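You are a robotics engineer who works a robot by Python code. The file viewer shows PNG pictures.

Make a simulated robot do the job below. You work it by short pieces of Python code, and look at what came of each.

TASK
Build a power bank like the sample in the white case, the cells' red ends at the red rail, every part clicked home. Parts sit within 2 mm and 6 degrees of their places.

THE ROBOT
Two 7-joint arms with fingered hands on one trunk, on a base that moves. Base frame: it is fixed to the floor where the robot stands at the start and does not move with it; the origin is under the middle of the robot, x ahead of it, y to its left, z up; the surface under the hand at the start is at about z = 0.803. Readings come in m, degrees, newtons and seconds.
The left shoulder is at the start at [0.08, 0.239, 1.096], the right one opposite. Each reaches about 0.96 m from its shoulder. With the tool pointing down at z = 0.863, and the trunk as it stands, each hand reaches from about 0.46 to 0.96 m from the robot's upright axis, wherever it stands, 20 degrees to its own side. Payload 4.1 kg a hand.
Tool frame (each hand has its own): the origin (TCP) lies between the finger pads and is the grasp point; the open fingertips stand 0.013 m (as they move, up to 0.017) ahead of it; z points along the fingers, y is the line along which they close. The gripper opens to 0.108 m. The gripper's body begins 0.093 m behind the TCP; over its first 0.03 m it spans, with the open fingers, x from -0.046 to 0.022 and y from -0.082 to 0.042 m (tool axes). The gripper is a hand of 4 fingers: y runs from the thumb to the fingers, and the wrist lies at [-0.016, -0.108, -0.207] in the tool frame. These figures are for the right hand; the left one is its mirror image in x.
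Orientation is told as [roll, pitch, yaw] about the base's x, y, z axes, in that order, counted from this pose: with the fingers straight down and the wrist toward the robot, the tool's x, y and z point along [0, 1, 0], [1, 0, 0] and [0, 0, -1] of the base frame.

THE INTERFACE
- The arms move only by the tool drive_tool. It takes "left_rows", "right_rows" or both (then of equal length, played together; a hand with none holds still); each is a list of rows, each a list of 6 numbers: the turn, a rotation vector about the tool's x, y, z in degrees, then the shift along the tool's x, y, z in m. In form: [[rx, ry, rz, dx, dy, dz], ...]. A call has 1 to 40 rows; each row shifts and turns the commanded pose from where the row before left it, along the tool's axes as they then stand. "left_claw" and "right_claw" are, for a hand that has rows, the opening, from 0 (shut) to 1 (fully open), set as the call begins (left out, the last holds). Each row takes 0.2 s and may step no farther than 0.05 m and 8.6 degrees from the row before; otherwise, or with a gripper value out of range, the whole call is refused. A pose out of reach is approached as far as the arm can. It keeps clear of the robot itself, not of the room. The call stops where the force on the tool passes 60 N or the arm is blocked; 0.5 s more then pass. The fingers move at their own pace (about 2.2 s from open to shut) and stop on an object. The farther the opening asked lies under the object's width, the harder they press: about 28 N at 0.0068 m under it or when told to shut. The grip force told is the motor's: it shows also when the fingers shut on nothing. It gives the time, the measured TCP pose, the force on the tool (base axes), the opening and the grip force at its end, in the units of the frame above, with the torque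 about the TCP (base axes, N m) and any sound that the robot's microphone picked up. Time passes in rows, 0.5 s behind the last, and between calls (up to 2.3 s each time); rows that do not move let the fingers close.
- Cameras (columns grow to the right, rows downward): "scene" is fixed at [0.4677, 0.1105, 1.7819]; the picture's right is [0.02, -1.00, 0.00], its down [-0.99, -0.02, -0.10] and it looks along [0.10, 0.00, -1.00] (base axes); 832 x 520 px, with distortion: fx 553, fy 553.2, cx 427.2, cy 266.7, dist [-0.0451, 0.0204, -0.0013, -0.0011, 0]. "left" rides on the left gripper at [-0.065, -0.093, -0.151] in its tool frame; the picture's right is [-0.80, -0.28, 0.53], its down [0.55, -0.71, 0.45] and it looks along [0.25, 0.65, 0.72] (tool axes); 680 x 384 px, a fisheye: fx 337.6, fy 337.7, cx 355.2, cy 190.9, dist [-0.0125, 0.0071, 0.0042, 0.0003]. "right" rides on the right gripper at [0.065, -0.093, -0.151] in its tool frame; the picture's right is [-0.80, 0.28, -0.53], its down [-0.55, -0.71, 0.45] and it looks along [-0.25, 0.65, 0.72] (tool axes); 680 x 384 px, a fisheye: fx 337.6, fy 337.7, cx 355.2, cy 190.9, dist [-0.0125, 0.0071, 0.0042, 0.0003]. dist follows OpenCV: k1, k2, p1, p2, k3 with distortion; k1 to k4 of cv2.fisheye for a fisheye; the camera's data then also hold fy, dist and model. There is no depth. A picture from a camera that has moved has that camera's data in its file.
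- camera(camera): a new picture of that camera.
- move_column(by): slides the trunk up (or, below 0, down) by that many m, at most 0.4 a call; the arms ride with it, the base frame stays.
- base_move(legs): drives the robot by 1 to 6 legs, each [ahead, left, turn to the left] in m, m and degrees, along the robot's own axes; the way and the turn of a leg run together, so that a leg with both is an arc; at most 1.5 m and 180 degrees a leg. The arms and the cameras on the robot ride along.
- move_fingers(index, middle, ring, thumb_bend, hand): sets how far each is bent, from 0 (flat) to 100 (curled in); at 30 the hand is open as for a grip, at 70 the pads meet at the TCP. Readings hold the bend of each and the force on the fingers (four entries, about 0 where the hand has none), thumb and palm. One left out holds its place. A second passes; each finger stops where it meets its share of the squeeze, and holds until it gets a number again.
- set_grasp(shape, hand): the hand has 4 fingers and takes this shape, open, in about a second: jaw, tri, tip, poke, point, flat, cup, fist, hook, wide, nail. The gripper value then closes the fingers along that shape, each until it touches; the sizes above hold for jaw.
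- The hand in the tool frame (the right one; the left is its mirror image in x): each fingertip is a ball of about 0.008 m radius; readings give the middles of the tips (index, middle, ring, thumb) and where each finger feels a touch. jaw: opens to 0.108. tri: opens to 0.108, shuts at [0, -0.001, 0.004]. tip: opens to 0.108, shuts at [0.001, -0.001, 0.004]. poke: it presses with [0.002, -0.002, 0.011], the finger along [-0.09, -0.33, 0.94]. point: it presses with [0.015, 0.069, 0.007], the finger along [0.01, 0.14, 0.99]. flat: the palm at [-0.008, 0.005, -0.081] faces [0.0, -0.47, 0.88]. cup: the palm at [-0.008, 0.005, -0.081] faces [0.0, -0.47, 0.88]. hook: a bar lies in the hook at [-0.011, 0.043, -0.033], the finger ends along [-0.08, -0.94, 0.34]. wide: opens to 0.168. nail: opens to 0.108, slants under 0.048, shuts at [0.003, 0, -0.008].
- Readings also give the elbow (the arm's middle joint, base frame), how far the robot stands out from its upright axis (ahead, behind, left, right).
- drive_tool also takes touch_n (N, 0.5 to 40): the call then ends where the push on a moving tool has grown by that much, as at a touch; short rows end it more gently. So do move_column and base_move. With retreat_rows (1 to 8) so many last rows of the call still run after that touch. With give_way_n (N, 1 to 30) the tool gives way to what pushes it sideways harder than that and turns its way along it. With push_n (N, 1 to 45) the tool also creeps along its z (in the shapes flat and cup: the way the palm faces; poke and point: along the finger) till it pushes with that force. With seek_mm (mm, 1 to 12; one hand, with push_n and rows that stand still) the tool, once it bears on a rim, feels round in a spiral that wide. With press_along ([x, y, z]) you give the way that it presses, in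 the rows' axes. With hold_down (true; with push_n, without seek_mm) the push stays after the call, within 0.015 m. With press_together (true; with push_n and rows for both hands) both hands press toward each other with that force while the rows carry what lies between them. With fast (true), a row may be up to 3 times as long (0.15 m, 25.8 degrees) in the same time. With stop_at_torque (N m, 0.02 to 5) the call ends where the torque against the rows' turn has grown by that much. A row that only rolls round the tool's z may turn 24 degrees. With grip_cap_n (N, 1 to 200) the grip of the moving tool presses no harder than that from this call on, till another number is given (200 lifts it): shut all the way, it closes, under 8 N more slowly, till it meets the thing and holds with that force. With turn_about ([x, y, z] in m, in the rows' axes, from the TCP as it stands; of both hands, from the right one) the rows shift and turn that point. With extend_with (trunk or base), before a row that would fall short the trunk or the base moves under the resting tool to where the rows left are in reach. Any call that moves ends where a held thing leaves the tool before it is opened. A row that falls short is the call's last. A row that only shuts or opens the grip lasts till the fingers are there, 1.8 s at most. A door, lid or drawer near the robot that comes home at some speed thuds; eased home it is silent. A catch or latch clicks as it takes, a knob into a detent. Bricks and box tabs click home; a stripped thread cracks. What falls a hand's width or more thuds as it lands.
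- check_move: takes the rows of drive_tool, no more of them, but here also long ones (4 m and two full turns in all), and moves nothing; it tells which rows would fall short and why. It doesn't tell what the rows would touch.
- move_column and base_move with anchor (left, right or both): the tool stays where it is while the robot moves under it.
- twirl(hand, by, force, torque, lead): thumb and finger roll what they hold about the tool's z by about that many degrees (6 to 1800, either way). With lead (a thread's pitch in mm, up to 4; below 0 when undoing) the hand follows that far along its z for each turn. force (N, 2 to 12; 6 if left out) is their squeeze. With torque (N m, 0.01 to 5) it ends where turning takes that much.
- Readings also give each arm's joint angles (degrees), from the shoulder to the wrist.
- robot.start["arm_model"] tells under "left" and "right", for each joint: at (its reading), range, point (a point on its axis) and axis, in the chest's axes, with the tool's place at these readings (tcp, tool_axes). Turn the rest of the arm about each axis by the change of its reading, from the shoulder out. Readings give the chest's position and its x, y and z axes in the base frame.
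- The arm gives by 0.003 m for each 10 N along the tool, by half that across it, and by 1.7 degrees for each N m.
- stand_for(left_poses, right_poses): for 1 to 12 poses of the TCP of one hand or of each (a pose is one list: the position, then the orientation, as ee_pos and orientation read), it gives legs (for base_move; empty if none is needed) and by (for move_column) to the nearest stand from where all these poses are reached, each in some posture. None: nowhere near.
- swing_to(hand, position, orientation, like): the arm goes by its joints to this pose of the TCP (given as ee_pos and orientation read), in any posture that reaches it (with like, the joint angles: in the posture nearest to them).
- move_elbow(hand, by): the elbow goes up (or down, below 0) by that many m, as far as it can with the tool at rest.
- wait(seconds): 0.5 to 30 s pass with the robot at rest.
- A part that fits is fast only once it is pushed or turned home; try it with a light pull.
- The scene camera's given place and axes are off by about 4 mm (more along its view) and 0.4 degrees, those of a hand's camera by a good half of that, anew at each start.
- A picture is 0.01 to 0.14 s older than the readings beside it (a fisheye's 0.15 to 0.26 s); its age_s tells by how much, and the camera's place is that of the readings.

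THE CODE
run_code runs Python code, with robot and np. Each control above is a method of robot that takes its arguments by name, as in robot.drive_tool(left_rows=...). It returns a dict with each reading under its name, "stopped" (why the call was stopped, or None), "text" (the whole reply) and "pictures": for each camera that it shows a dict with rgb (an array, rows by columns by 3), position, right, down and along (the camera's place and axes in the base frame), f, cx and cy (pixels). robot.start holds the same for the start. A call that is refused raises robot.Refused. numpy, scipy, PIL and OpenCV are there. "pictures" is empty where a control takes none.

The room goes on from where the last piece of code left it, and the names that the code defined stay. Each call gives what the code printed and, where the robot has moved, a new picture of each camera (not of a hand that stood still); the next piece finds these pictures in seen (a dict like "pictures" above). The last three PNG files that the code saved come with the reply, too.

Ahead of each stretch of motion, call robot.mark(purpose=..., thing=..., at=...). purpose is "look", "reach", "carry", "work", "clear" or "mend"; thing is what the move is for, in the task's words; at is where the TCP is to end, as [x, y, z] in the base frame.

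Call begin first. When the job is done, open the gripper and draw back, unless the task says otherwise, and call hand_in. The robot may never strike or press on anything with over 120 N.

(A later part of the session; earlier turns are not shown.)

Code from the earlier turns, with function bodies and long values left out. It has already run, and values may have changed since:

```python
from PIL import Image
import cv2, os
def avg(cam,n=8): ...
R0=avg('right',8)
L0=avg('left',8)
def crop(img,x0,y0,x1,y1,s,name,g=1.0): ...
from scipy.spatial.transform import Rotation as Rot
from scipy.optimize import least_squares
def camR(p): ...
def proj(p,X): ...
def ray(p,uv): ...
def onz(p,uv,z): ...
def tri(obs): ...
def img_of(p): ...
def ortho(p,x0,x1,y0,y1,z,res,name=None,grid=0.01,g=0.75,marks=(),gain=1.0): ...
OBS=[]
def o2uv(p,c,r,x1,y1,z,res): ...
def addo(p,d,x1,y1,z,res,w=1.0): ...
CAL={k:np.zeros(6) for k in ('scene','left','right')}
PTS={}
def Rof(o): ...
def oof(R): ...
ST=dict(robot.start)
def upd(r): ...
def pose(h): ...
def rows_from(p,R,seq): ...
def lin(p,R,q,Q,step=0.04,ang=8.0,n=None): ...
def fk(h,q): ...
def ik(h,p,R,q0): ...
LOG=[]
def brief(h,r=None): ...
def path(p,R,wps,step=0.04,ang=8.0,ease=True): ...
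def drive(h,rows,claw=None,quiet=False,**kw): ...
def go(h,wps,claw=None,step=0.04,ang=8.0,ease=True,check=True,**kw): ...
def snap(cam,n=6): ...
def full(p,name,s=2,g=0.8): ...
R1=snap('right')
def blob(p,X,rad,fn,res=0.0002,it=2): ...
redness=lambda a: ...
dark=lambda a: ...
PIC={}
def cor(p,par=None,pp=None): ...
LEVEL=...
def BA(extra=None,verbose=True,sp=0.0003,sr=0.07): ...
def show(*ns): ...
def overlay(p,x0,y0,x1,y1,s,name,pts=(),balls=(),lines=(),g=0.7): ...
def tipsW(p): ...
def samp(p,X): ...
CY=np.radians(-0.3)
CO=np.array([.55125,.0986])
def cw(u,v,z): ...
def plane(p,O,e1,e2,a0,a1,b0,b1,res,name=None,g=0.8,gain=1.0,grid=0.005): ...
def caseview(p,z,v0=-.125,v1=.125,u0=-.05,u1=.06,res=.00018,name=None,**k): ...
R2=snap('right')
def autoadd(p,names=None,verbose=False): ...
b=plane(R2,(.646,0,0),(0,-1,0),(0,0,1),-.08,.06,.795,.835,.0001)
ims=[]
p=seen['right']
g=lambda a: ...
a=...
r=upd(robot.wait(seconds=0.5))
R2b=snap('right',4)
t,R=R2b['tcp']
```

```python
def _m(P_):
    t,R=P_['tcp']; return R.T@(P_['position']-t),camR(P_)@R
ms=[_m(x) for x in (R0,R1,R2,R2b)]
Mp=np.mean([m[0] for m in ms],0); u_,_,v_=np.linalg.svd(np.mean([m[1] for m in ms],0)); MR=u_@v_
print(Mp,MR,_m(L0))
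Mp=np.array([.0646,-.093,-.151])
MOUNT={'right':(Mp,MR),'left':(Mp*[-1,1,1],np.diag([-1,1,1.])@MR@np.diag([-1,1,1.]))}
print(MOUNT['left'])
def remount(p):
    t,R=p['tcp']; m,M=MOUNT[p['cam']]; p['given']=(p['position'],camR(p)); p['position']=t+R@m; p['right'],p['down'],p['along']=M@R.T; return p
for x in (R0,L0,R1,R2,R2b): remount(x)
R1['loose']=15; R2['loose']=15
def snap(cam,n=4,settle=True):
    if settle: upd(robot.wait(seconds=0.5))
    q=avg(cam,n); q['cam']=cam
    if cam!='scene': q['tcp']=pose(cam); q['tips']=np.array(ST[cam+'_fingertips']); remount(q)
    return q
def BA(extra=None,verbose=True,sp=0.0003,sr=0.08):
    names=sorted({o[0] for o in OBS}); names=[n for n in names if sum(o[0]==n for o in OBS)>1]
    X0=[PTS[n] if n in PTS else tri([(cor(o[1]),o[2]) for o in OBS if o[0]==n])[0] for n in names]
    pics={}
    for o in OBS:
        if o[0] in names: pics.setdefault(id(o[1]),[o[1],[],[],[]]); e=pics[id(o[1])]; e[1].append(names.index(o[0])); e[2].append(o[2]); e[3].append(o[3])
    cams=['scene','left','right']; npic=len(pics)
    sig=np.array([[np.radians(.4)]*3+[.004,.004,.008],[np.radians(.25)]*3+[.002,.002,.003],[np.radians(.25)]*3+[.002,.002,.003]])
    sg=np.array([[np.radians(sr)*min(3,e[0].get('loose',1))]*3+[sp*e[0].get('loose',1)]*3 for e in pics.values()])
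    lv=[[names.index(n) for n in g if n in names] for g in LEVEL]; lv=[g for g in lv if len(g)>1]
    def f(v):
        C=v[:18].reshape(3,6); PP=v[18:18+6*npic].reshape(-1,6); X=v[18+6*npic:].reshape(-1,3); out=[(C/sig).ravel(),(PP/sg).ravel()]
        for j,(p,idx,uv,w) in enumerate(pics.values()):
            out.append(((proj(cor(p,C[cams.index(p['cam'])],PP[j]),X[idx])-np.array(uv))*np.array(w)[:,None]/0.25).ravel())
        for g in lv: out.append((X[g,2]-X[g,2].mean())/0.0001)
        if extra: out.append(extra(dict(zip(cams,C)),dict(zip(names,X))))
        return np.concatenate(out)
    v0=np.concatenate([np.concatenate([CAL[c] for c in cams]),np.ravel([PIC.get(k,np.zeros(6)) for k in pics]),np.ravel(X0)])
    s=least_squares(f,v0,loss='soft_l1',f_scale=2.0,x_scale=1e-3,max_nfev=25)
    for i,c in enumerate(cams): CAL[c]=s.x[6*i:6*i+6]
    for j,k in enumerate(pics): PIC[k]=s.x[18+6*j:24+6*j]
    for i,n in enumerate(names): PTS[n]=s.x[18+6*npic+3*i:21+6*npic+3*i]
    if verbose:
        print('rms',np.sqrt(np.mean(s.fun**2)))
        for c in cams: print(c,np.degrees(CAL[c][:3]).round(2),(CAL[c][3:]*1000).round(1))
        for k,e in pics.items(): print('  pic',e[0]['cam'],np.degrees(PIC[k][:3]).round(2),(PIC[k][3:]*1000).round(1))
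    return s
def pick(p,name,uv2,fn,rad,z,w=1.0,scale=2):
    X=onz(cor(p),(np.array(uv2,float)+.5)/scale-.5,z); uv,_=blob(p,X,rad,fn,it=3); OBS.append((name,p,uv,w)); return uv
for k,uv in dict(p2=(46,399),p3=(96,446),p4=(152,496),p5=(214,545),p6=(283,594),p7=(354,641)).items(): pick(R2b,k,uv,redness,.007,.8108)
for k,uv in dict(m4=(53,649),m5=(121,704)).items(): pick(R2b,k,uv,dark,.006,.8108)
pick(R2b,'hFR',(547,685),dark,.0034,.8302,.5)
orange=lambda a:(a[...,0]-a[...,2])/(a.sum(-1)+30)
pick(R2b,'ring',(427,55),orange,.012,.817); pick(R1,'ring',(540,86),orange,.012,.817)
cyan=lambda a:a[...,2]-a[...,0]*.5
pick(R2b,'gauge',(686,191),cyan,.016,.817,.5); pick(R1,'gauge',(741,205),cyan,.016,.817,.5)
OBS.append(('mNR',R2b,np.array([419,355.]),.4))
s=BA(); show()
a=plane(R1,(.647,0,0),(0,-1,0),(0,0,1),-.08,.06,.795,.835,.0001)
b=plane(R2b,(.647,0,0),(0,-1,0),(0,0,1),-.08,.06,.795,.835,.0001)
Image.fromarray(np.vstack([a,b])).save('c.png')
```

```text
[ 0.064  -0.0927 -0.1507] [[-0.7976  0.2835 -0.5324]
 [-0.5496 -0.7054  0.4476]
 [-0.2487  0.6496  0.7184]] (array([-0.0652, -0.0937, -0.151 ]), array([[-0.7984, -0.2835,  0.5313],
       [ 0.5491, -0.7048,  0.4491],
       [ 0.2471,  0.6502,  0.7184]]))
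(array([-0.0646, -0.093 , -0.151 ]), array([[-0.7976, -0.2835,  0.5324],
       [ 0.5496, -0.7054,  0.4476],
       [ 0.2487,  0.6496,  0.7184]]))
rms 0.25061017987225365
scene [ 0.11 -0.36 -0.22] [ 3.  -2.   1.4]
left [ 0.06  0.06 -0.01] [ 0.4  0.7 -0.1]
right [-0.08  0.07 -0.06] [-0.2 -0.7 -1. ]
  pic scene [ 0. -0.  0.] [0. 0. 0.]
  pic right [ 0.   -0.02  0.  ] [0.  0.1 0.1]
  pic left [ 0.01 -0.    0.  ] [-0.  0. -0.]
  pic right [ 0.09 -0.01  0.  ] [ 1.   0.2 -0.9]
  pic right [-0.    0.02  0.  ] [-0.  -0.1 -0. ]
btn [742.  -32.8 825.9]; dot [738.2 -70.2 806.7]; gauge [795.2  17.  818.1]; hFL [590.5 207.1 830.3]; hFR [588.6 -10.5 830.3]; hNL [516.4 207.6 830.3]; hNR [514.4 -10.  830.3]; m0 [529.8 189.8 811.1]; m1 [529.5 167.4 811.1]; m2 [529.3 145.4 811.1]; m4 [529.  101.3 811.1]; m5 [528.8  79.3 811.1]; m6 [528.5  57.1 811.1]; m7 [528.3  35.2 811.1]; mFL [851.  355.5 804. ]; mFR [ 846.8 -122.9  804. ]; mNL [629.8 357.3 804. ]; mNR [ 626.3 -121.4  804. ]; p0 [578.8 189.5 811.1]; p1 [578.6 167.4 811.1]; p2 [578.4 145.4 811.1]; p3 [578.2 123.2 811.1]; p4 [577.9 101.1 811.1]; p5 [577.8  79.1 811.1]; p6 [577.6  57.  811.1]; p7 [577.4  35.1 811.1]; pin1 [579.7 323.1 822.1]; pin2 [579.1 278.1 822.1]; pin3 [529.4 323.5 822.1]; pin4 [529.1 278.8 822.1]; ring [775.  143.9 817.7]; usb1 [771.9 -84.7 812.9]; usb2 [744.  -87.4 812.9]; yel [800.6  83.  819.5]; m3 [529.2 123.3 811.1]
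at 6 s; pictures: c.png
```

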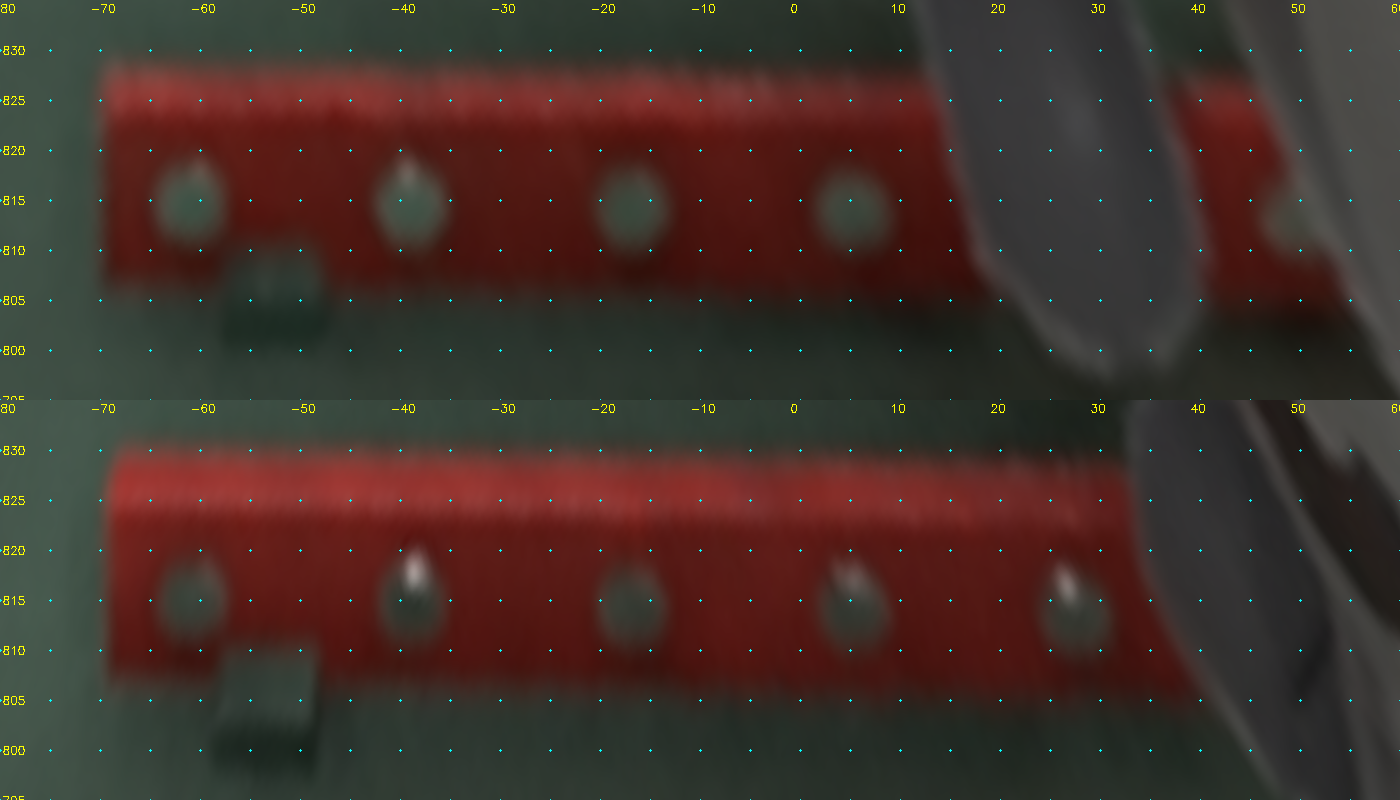

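```python
def setcase():
    global CY,CO
    H=np.array([PTS[k] for k in('hFL','hFR','hNL','hNR')]); CO=H[:,:2].mean(0)
    A=np.array([PTS[f'{a}{i}'] for a in 'pm' for i in range(8)])
    k=np.mean([np.polyfit(A[:8,1],A[:8,0],1)[0],np.polyfit(A[8:,1],A[8:,0],1)[0]]); CY=-np.arctan(k); print('case',CO,np.degrees(CY),'floor',A[:,2].mean(),'top',H[:,2].mean())
setcase()
def prof(p,z,u0,u1,vs,step=.00025,ch=None):
    U=np.arange(u0,u1,step); X=cw(U[:,None],np.array(vs)[None,:],z); a=samp(p,X).mean(1); return U,a
def pp(U,a): print(' '.join(f'{u*1000:.2f}:{v:.0f}' for u,v in zip(U,a)))
# rail
vs=np.linspace(-.11,-.035,150)
for P_ in (R2b,R1):
    U,a=prof(P_,.821,.093,.105,vs); pp(U,a[:,0]); 
print('dividers')
dv=np.concatenate([np.linspace(-.0004,.0004,3)+v for v in (-.053,-.0309,-.0087,.0134,.0355)])
for P_ in (R2b,R1):
    U,a=prof(P_,.8191,.029,.045,dv); pp(U,a[:,1])
U,a=prof(R1,.8191,-.042,-.028,dv); pp(U,a[:,1])
caseview(R2b,.8191,name='a.png',g=1,gain=1.15)
caseview(R2b,.8191,v0=.02,v1=.125,u0=-.0,u1=.055,res=.00008,name='b.png',g=1.3,gain=1.2)
caseview(R1,.8191,name='c.png',g=1,gain=1.25)
```

```text
case [0.5525 0.0985] -0.5201169463253964 floor 0.8110692635324086 top 0.8303288350848036
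93.00:66 93.25:68 93.50:70 93.75:70 94.00:71 94.25:71 94.50:72 94.75:72 95.00:73 95.25:74 95.50:76 95.75:79 96.00:83 96.25:90 96.50:98 96.75:106 97.00:114 97.25:119 97.50:123 97.75:124 98.00:124 98.25:122 98.50:120 98.75:116 99.00:111 99.25:104 99.50:96 99.75:86 100.00:75 100.25:64 100.50:55 100.75:47 101.00:42 101.25:39 101.50:37 101.75:36 102.00:36 102.25:36 102.50:36 102.75:36 103.00:36 103.25:36 103.50:37 103.75:37 104.00:37 104.25:37 104.50:38 104.75:39
93.00:61 93.25:61 93.50:62 93.75:62 94.00:62 94.25:63 94.50:63 94.75:64 95.00:65 95.25:66 95.50:67 95.75:69 96.00:72 96.25:75 96.50:78 96.75:82 97.00:87 97.25:91 97.50:95 97.75:98 98.00:100 98.25:102 98.50:102 98.75:102 99.00:100 99.25:97 99.50:94 99.75:89 100.00:84 100.25:79 100.50:72 100.75:66 101.00:60 101.25:54 101.50:48 101.75:44 102.00:40 102.25:37 102.50:35 102.75:33 103.00:32 103.25:31 103.50:31 103.75:31 104.00:31 104.25:31 104.50:31 104.75:31
dividers
29.00:149 29.25:149 29.50:148 29.75:147 30.00:146 30.25:145 30.50:144 30.75:143 31.00:142 31.25:142 31.50:141 31.75:140 32.00:136 32.25:129 32.50:117 32.75:104 33.00:93 33.25:87 33.50:84 33.75:83 34.00:84 34.25:84 34.50:85 34.75:86 35.00:86 35.25:86 35.50:86 35.75:85 36.00:85 36.25:85 36.50:89 36.75:97 37.00:108 37.25:119 37.50:126 37.75:128 38.00:127 38.25:124 38.50:121 38.75:118 39.00:115 39.25:113 39.50:111 39.75:110 40.00:109 40.25:109 40.50:109 40.75:107 41.00:102 41.25:94 41.50:88 41.75:87 42.00:90 42.25:94 42.50:98 42.75:101 43.00:103 43.25:105 43.50:106 43.75:110 44.00:117 44.25:128 44.50:142 44.75:154
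29.00:122 29.25:122 29.50:121 29.75:120 30.00:120 30.25:119 30.50:118 30.75:118 31.00:118 31.25:117 31.50:117 31.75:116 32.00:113 32.25:109 32.50:104 32.75:97 33.00:89 33.25:82 33.50:75 33.75:70 34.00:67 34.25:66 34.50:65 34.75:65 35.00:65 35.25:66 35.50:66 35.75:66 36.00:67 36.25:69 36.50:72 36.75:77 37.00:83 37.25:89 37.50:95 37.75:99 38.00:101 38.25:101 38.50:101 38.75:100 39.00:99 39.25:98 39.50:97 39.75:96 40.00:96 40.25:95 40.50:94 40.75:92 41.00:90 41.25:87 41.50:83 41.75:81 42.00:78 42.25:77 42.50:77 42.75:78 43.00:80 43.25:81 43.50:83 43.75:85 44.00:87 44.25:88 44.50:90 44.75:91
-42.00:156 -41.75:164 -41.50:167 -41.25:167 -41.00:166 -40.75:163 -40.50:156 -40.25:143 -40.00:124 -39.75:102 -39.50:81 -39.25:67 -39.00:62 -38.75:64 -38.50:70 -38.25:77 -38.00:84 -37.75:89 -37.50:91 -37.25:90 -37.00:85 -36.75:77 -36.50:69 -36.25:64 -36.00:63 -35.75:67 -35.50:74 -35.25:80 -35.00:86 -34.75:89 -34.50:92 -34.25:93 -34.00:93 -33.75:92 -33.50:90 -33.25:90 -33.00:92 -32.75:98 -32.50:110 -32.25:123 -32.00:136 -31.75:144 -31.50:149 -31.25:150 -31.00:149 -30.75:149 -30.50:147 -30.25:147 -30.00:146 -29.75:146 -29.50:146 -29.25:146 -29.00:145 -28.75:145 -28.50:145 -28.25:146 -28.00:146
at 6 s; pictures: a.png, b.png, c.png
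```

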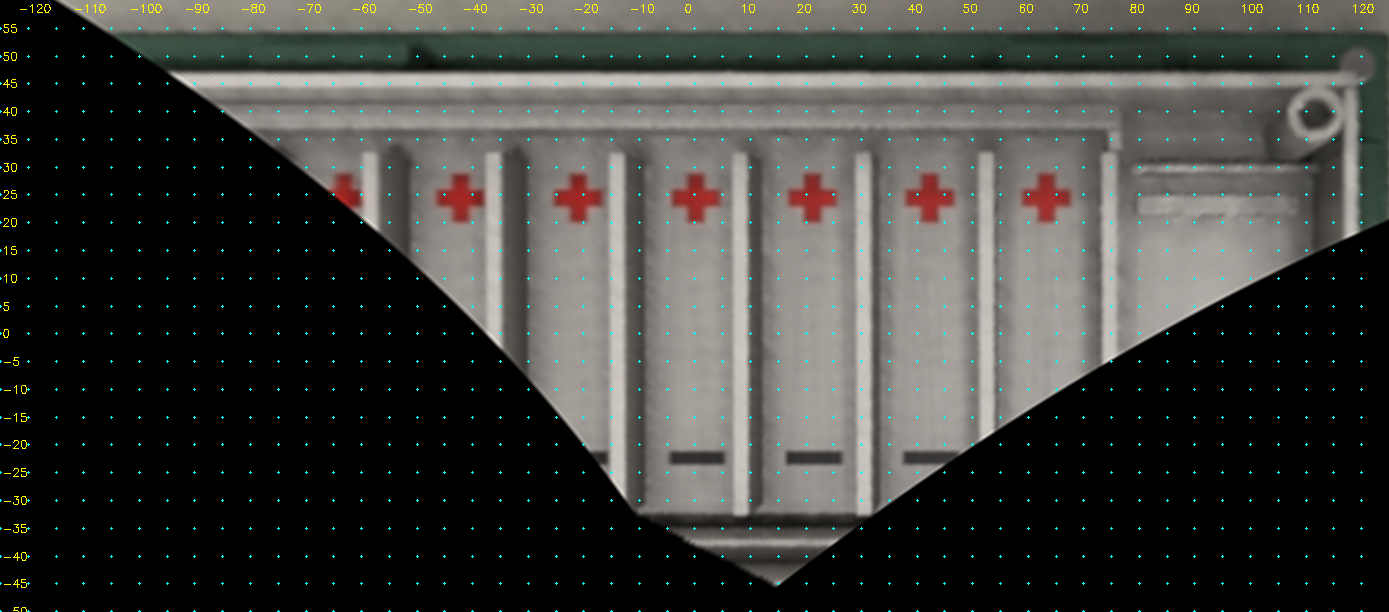

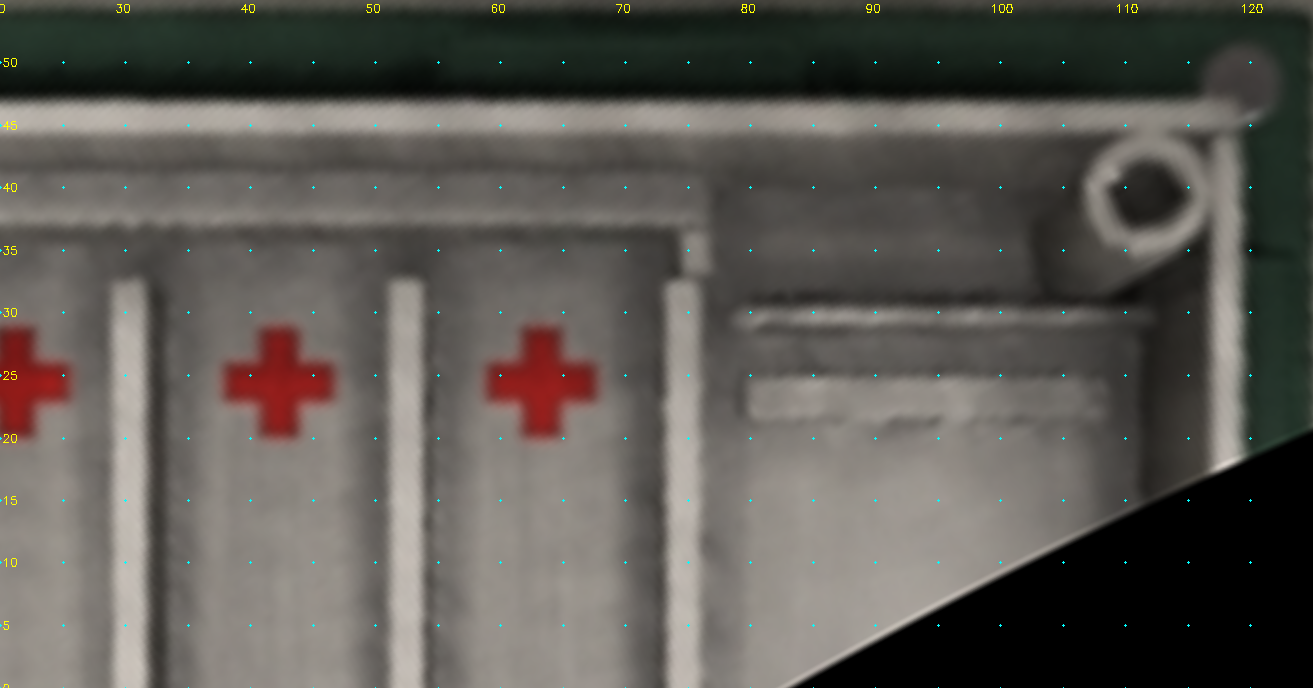

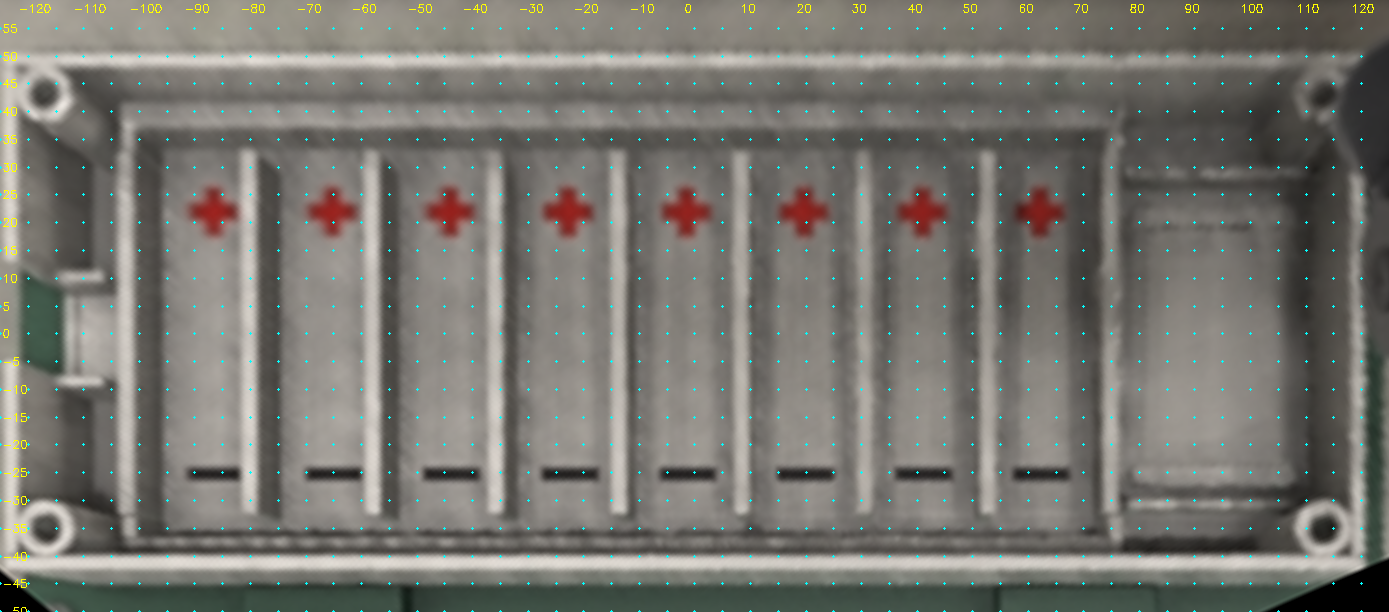

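```python
EST={h:pose(h) for h in('left','right')}
def drive(h,rows,claw=None,quiet=False,**kw):
    a={h+'_rows':rows}
    if claw is not None: a[h+'_claw']=float(claw)
    r=upd(robot.drive_tool(**a,**kw)); LOG.append(r['text'])
    if r['stopped'] or 'push_n' in kw or 'give_way_n' in kw: EST[h]=pose(h)
    else:
        p,R=EST[h]
        for w in rows: p=p+R@np.array(w[3:]); R=R@Rot.from_rotvec(w[:3],degrees=True).as_matrix()
        EST[h]=(p,R)
    if not quiet: brief(h,r)
    return r
def go(h,wps,claw=None,step=0.04,ang=8.0,ease=True,check=True,pre=0,post=0,**kw):
    p,R=EST[h]; rows=[[0.]*6]*pre+rows_from(p,R,path(p,R,wps,step,ang,ease))+[[0.]*6]*post
    if check:
        t=robot.check_move(**{h+'_rows':rows})['text']
        if 'every row is in reach' not in t: print(t); raise RuntimeError('reach')
    return drive(h,rows,claw,**kw)
def settle(h,s=0.5):
    r=upd(robot.wait(seconds=s)); EST[h]=pose(h); return r
def snap(cam,n=4,st=True):
    if st: settle(cam) if cam!='scene' else upd(robot.wait(seconds=0.5))
    q=avg(cam,n); q['cam']=cam
    if cam!='scene': q['tcp']=pose(cam); q['tips']=np.array(ST[cam+'_fingertips']); remount(q)
    return q
Z=[[0.]*6]
g0=cw(.0982,-.1276,.8122)+[.0003,0,0]
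r=go('right',[(g0,(0,0,-0.5))],step=0.012)
r=drive('right',Z,claw=0,grip_cap_n=8)
R3=snap('right'); brief('right'); print(R3['tips'],tipsW(R3)[[0,3]])
tw=tipsW(R3)
overlay(R3,300,190,430,330,8,'a.png',pts=[R3['tcp'][0]],balls=[(tw[0],.008),(tw[3],.008)],g=0.55)
```

```text
t=7.2 right pos [649.3 -30.2 810.5] ori [-0.4, 0.0, -0.4] F [0.3, 0.4, 0.3] T [0.04, 0.0, 0.0] w 0.017 grip 0.0 ff [0.0, 0.0, 0.0, 0.0, 0.0, 0.0] stopped None
   | right joints allow a turn about the tool's z of: [300.0, -50.0]
t=8.3 right pos [649.4 -30.1 810.6] ori [-0.4, -0.1, -0.4] F [-0.5, 0.0, -0.6] T [-0.02, -0.02, -0.01] w 0.0 grip 8.5 ff [3.9, 0.0, 0.0, 0.1, 3.9, 0.0] stopped None
   | right joints allow a turn about the tool's z of: [300.0, -50.0]
t=8.8 right pos [649.2 -30.2 810.7] ori [-0.4, -0.1, -0.4] F [0.1, 0.4, 1.0] T [-0.03, 0.0, 0.01] w 0.0 grip 8.1 ff [6.4, 0.0, 0.0, 0.0, 7.0, 0.0] stopped None
[[ 0.0032  0.0059 -0.0076]
 [-0.0092 -0.0043 -0.0576]
 [-0.0263 -0.0066 -0.0655]
 [ 0.0019 -0.008  -0.0093]] [[ 0.6551 -0.027   0.8183]
 [ 0.6412 -0.0282  0.82  ]]
at 9 s; pictures: scene, right, a.png
```

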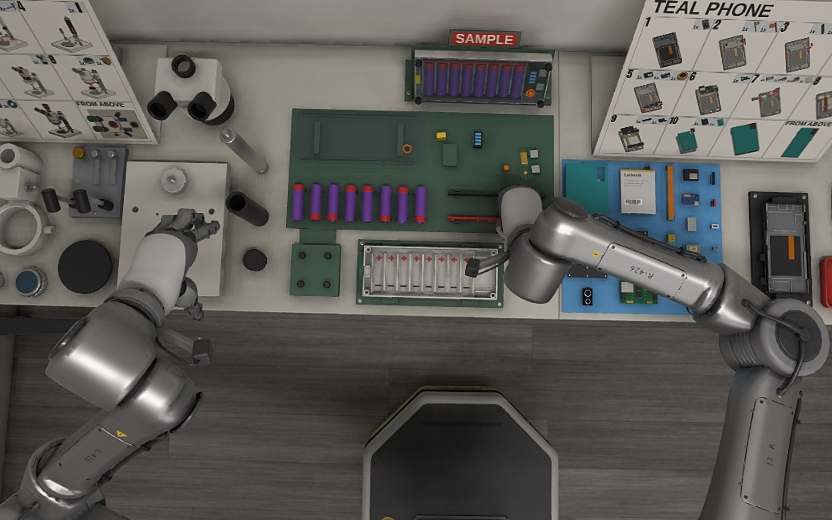

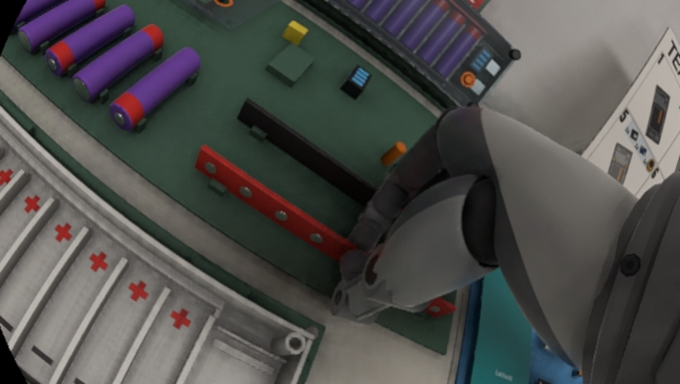

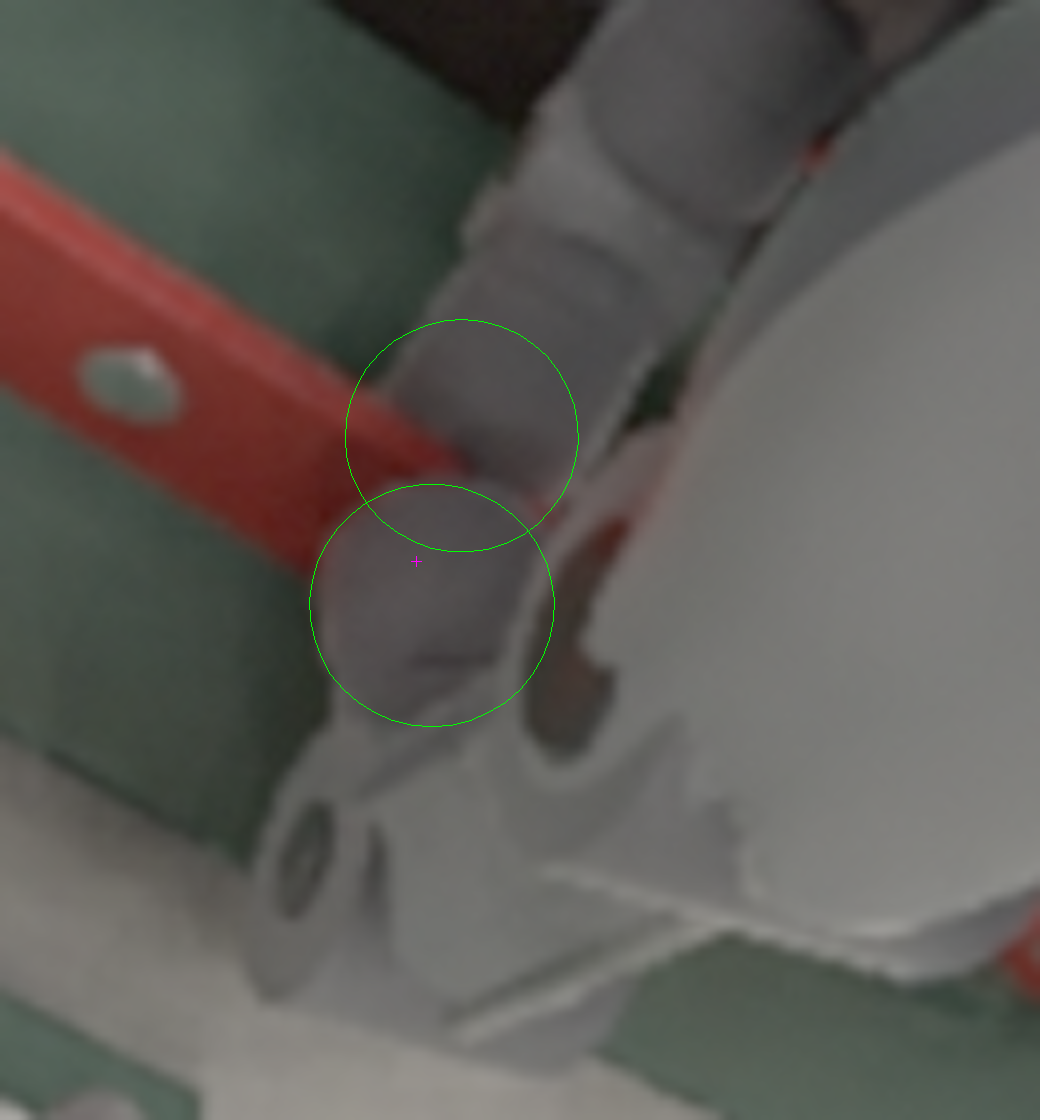

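```python
from scipy.ndimage import map_coordinates, gaussian_filter1d
def handmask(p):
    a=img_of(p); s=a.sum(-1)+1; return None
def edges(p,X,Tn,fn,sgn,rng=3.0):
    """X: points on an edge, Tn: 3D direction to the positive side; returns found pixels, normals, strength"""
    q=cor(p); uv=proj(q,X); d=np.gradient(uv,axis=0); d/=np.linalg.norm(d,axis=1)[:,None]+1e-9
    n=np.stack([-d[:,1],d[:,0]],1); s=np.sign(((proj(q,X+Tn*1e-3)-uv)*n).sum(1)); n*=s[:,None]
    t=np.arange(-rng-1,rng+1.01,.1); V=fn(img_of(p)); pts=uv[:,None]+t[None,:,None]*n[:,None]
    a=np.mean([map_coordinates(V,[pts[...,1]+k*d[:,1:2],pts[...,0]+k*d[:,0:1]],order=3,prefilter=False,mode='nearest') for k in(-1,0,1)],0)
    gr=gaussian_filter1d(a,3,axis=1,order=1)*sgn; gr[:,:10]=-9e9; gr[:,-10:]=-9e9; i=gr.argmax(1)
    ok=(i>10)&(i<len(t)-11)&(uv[:,0]>4)&(uv[:,0]<V.shape[1]-4)&(uv[:,1]>4)&(uv[:,1]<V.shape[0]-4)
    st=gr[np.arange(len(i)),i]
    if ok.any(): ok&=st>0.35*np.median(st[ok])
    return uv+t[i][:,None]*n,n,ok
def fitpose(T0,items,sig=(.003,.003,.003,3,3,3),pts=(),iters=(4,2.5,1.5),verbose=True,pivot=np.zeros(3)):
    """items: (pic,A,B,side_dir,fn,sgn) in object frame; sgn=+1 if fn rises toward side_dir"""
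    t0,R0_=T0; sg=np.array(list(sig[:3])+list(np.radians(sig[3:]))); v=np.zeros(6)
    def TT(v):
        R=Rot.from_rotvec(v[3:]).as_matrix()@R0_; return t0+v[:3]+R0_@pivot-R@pivot,R
    for rng in iters:
        t,R=TT(v); D=[]
        for p,A,B,sd,fn,sgn in items:
            A=np.array(A,float)
            if B is None: Xo=A
            else:
                B=np.array(B,float); m=max(4,int(np.linalg.norm(B-A)/.0015)); Xo=A+(B-A)*np.linspace(0,1,m)[:,None]
            uv,n,ok=edges(p,t+Xo@R.T,np.array(sd,float)@R.T,fn,sgn,rng); D.append((cor(p),Xo[ok],uv[ok],n[ok]))
        def res(v):
            t,R=TT(v); return [((proj(q,t+Xo@R.T)-uv)*n).sum(1) if len(Xo) else np.zeros(0) for q,Xo,uv,n in D]+[(proj(cor(p),t+R@np.array(X))-uv)*2 for p,X,uv in pts]
        s=least_squares(lambda v:np.concatenate([np.concatenate(res(v))/.6,v/sg]),v,loss='soft_l1',x_scale=sg); v=s.x
    if verbose: print('  resid',[f'{len(e)}:{np.mean(e):.2f}/{np.std(e):.2f}' if len(e) else '-' for e in res(v)])
    return TT(v)
def tocase(T):
    t,R=T; Rc=Rot.from_rotvec([0,0,CY]).as_matrix(); return Rc.T@(t-[CO[0],CO[1],0]),Rc.T@R
def pT(T,case=True):
    t,R=tocase(T) if case else T; print('  uvz' if case else '  xyz',(t*1000).round(2),'rot',Rot.from_matrix(R).as_euler('xyz',degrees=True).round(2))
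RC=Rot.from_rotvec([0,0,CY]).as_matrix()
TH,HL,HH=.0016,.0857,.017
redc=lambda a:a[...,0]-a[...,1]
Rch=lambda a:a[...,0]
def railitems(p,y0,y1,end=True):
    it=[(p,(TH,y0,HH),(TH,y1,HH),(1,0,1),redc,-1),(p,(-TH,y0,0),(-TH,y1,0),(-1,0,-1),redc,-1),(p,(-TH,y0,HH),(-TH,y1,HH),(1,0,1),Rch,1)]
    if end: it.append((p,(-TH,HL,.002),(-TH,HL,.015),(0,1,0),redc,-1))
    return it
T0=(cw(.0982,-.1149+.0009,.804),RC)
Trest=fitpose(T0,railitems(R2b,-.005,.083)+railitems(R1,.012,.083)); pT(Trest)
T3=fitpose(Trest,railitems(R3,.003,.083),sig=(.001,.0005,.0003,.2,5,1)); pT(T3)
def boxlines(T,hx,hy,z0,z1):
    t,R=T; c=lambda a,b,z:t+R@np.array([a*hx,b*hy,z]); L=[]
    for z in(z0,z1): L+=[(c(-1,-1,z),c(-1,1,z)),(c(1,-1,z),c(1,1,z)),(c(-1,-1,z),c(1,-1,z)),(c(-1,1,z),c(1,1,z))]
    return L+[(c(a,b,z0),c(a,b,z1)) for a in(-1,1) for b in(-1,1)]
overlay(R3,180,130,470,330,5,'a.png',lines=boxlines(T3,TH,HL,0,HH))
```

```text
resid ['58:-0.06/0.06', '51:0.04/0.12', '58:0.09/0.11', '8:0.11/0.11', '47:-0.32/0.05', '41:-0.16/0.12', '47:0.18/0.13', '8:-0.13/0.04']
  uvz [  96.98 -113.69  805.67] rot [ 0.    0.92 -0.02]
  resid ['53:-0.10/0.06', '47:-0.01/0.21', '53:0.08/0.09', '8:0.02/0.11']
  uvz [  96.75 -113.85  805.72] rot [-0.02  3.51  0.06]
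at 9 s; pictures: a.png
```

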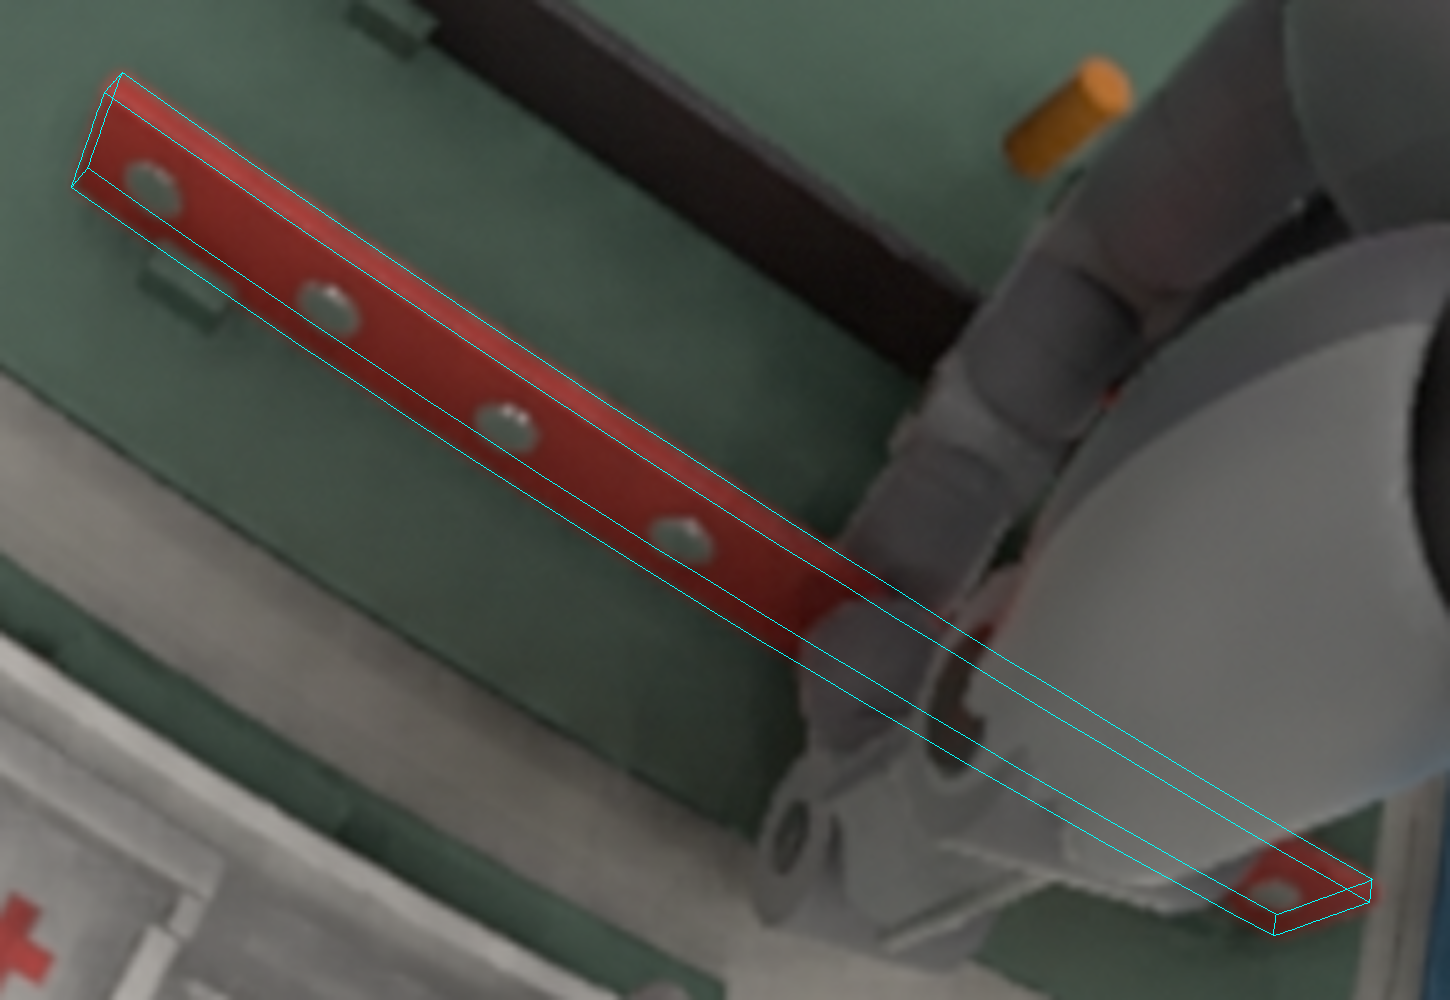

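```python
def rel(Tt,To): return Tt[1].T@(To[0]-Tt[0]),Tt[1].T@To[1]
def comp(Tt,H): return Tt[0]+Tt[1]@H[0],Tt[1]@H[1]
def tcp_for(To,H):
    R=To[1]@H[1].T; return To[0]-R@H[0],oof(R)
def cpose(u,v,z,rx=0,ry=0,rz=0): return cw(u,v,z),RC@Rot.from_euler('xyz',[rx,ry,rz],degrees=True).as_matrix()
H=rel(R3['tcp'],cpose(.0974,-.1138,.8047,0,0,0))
t,o=tcp_for(cpose(.0348,.0133,.8335,-5,0,0),H); print(t,o)
robot.mark(purpose='carry',thing='red rail',at=[float(a) for a in t-[0,0,.012]])
p0=EST['right'][0]
r=go('right',[(p0+[0,0,.022],(-.4,0,-.4)),(p0+[-.012,.02,.05],(-1,0,-.4)),(t+[0,0,.014],o),(t,o)],step=0.022)
R4=snap('right'); brief('right'); S4=snap('scene',8,False); L4=snap('left',6,False)
T4=comp(R4['tcp'],H); pT(T4)
overlay(R4,120,100,480,384,4,'a.png',lines=boxlines(T4,TH,HL,0,HH),pts=list(PTS.values()))
overlay(S4,350,225,510,315,8,'b.png',lines=boxlines(T4,TH,HL,0,HH))
overlay(L4,540,60,680,240,6,'c.png',lines=boxlines(T4,TH,HL,0,HH))
```

```text
[0.5878 0.098  0.8407] [-5.4    -0.0892 -0.3917]
t=11.5 right pos [587.6  98.6 843.3] ori [-4.8, 0.0, -0.5] F [0.0, -0.3, 0.2] T [-0.02, 0.01, 0.01] w 0.0 grip 8.2 ff [6.8, 0.0, 0.0, 0.0, 6.9, 0.0] stopped None
   | right joints allow a turn about the tool's z of: [140.0, -60.0]
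t=12.0 right pos [588.6  97.2 843. ] ori [-5.1, 0.0, -0.5] F [0.1, -0.6, 0.1] T [0.02, 0.0, -0.01] w 0.0 grip 8.1 ff [6.9, 0.1, 0.0, 0.0, 6.7, 0.0] stopped None
  uvz [ 35.66  12.51 835.87] rot [-4.7   0.09 -0.11]
at 12 s; pictures: scene, right, a.png, b.png, c.png
```

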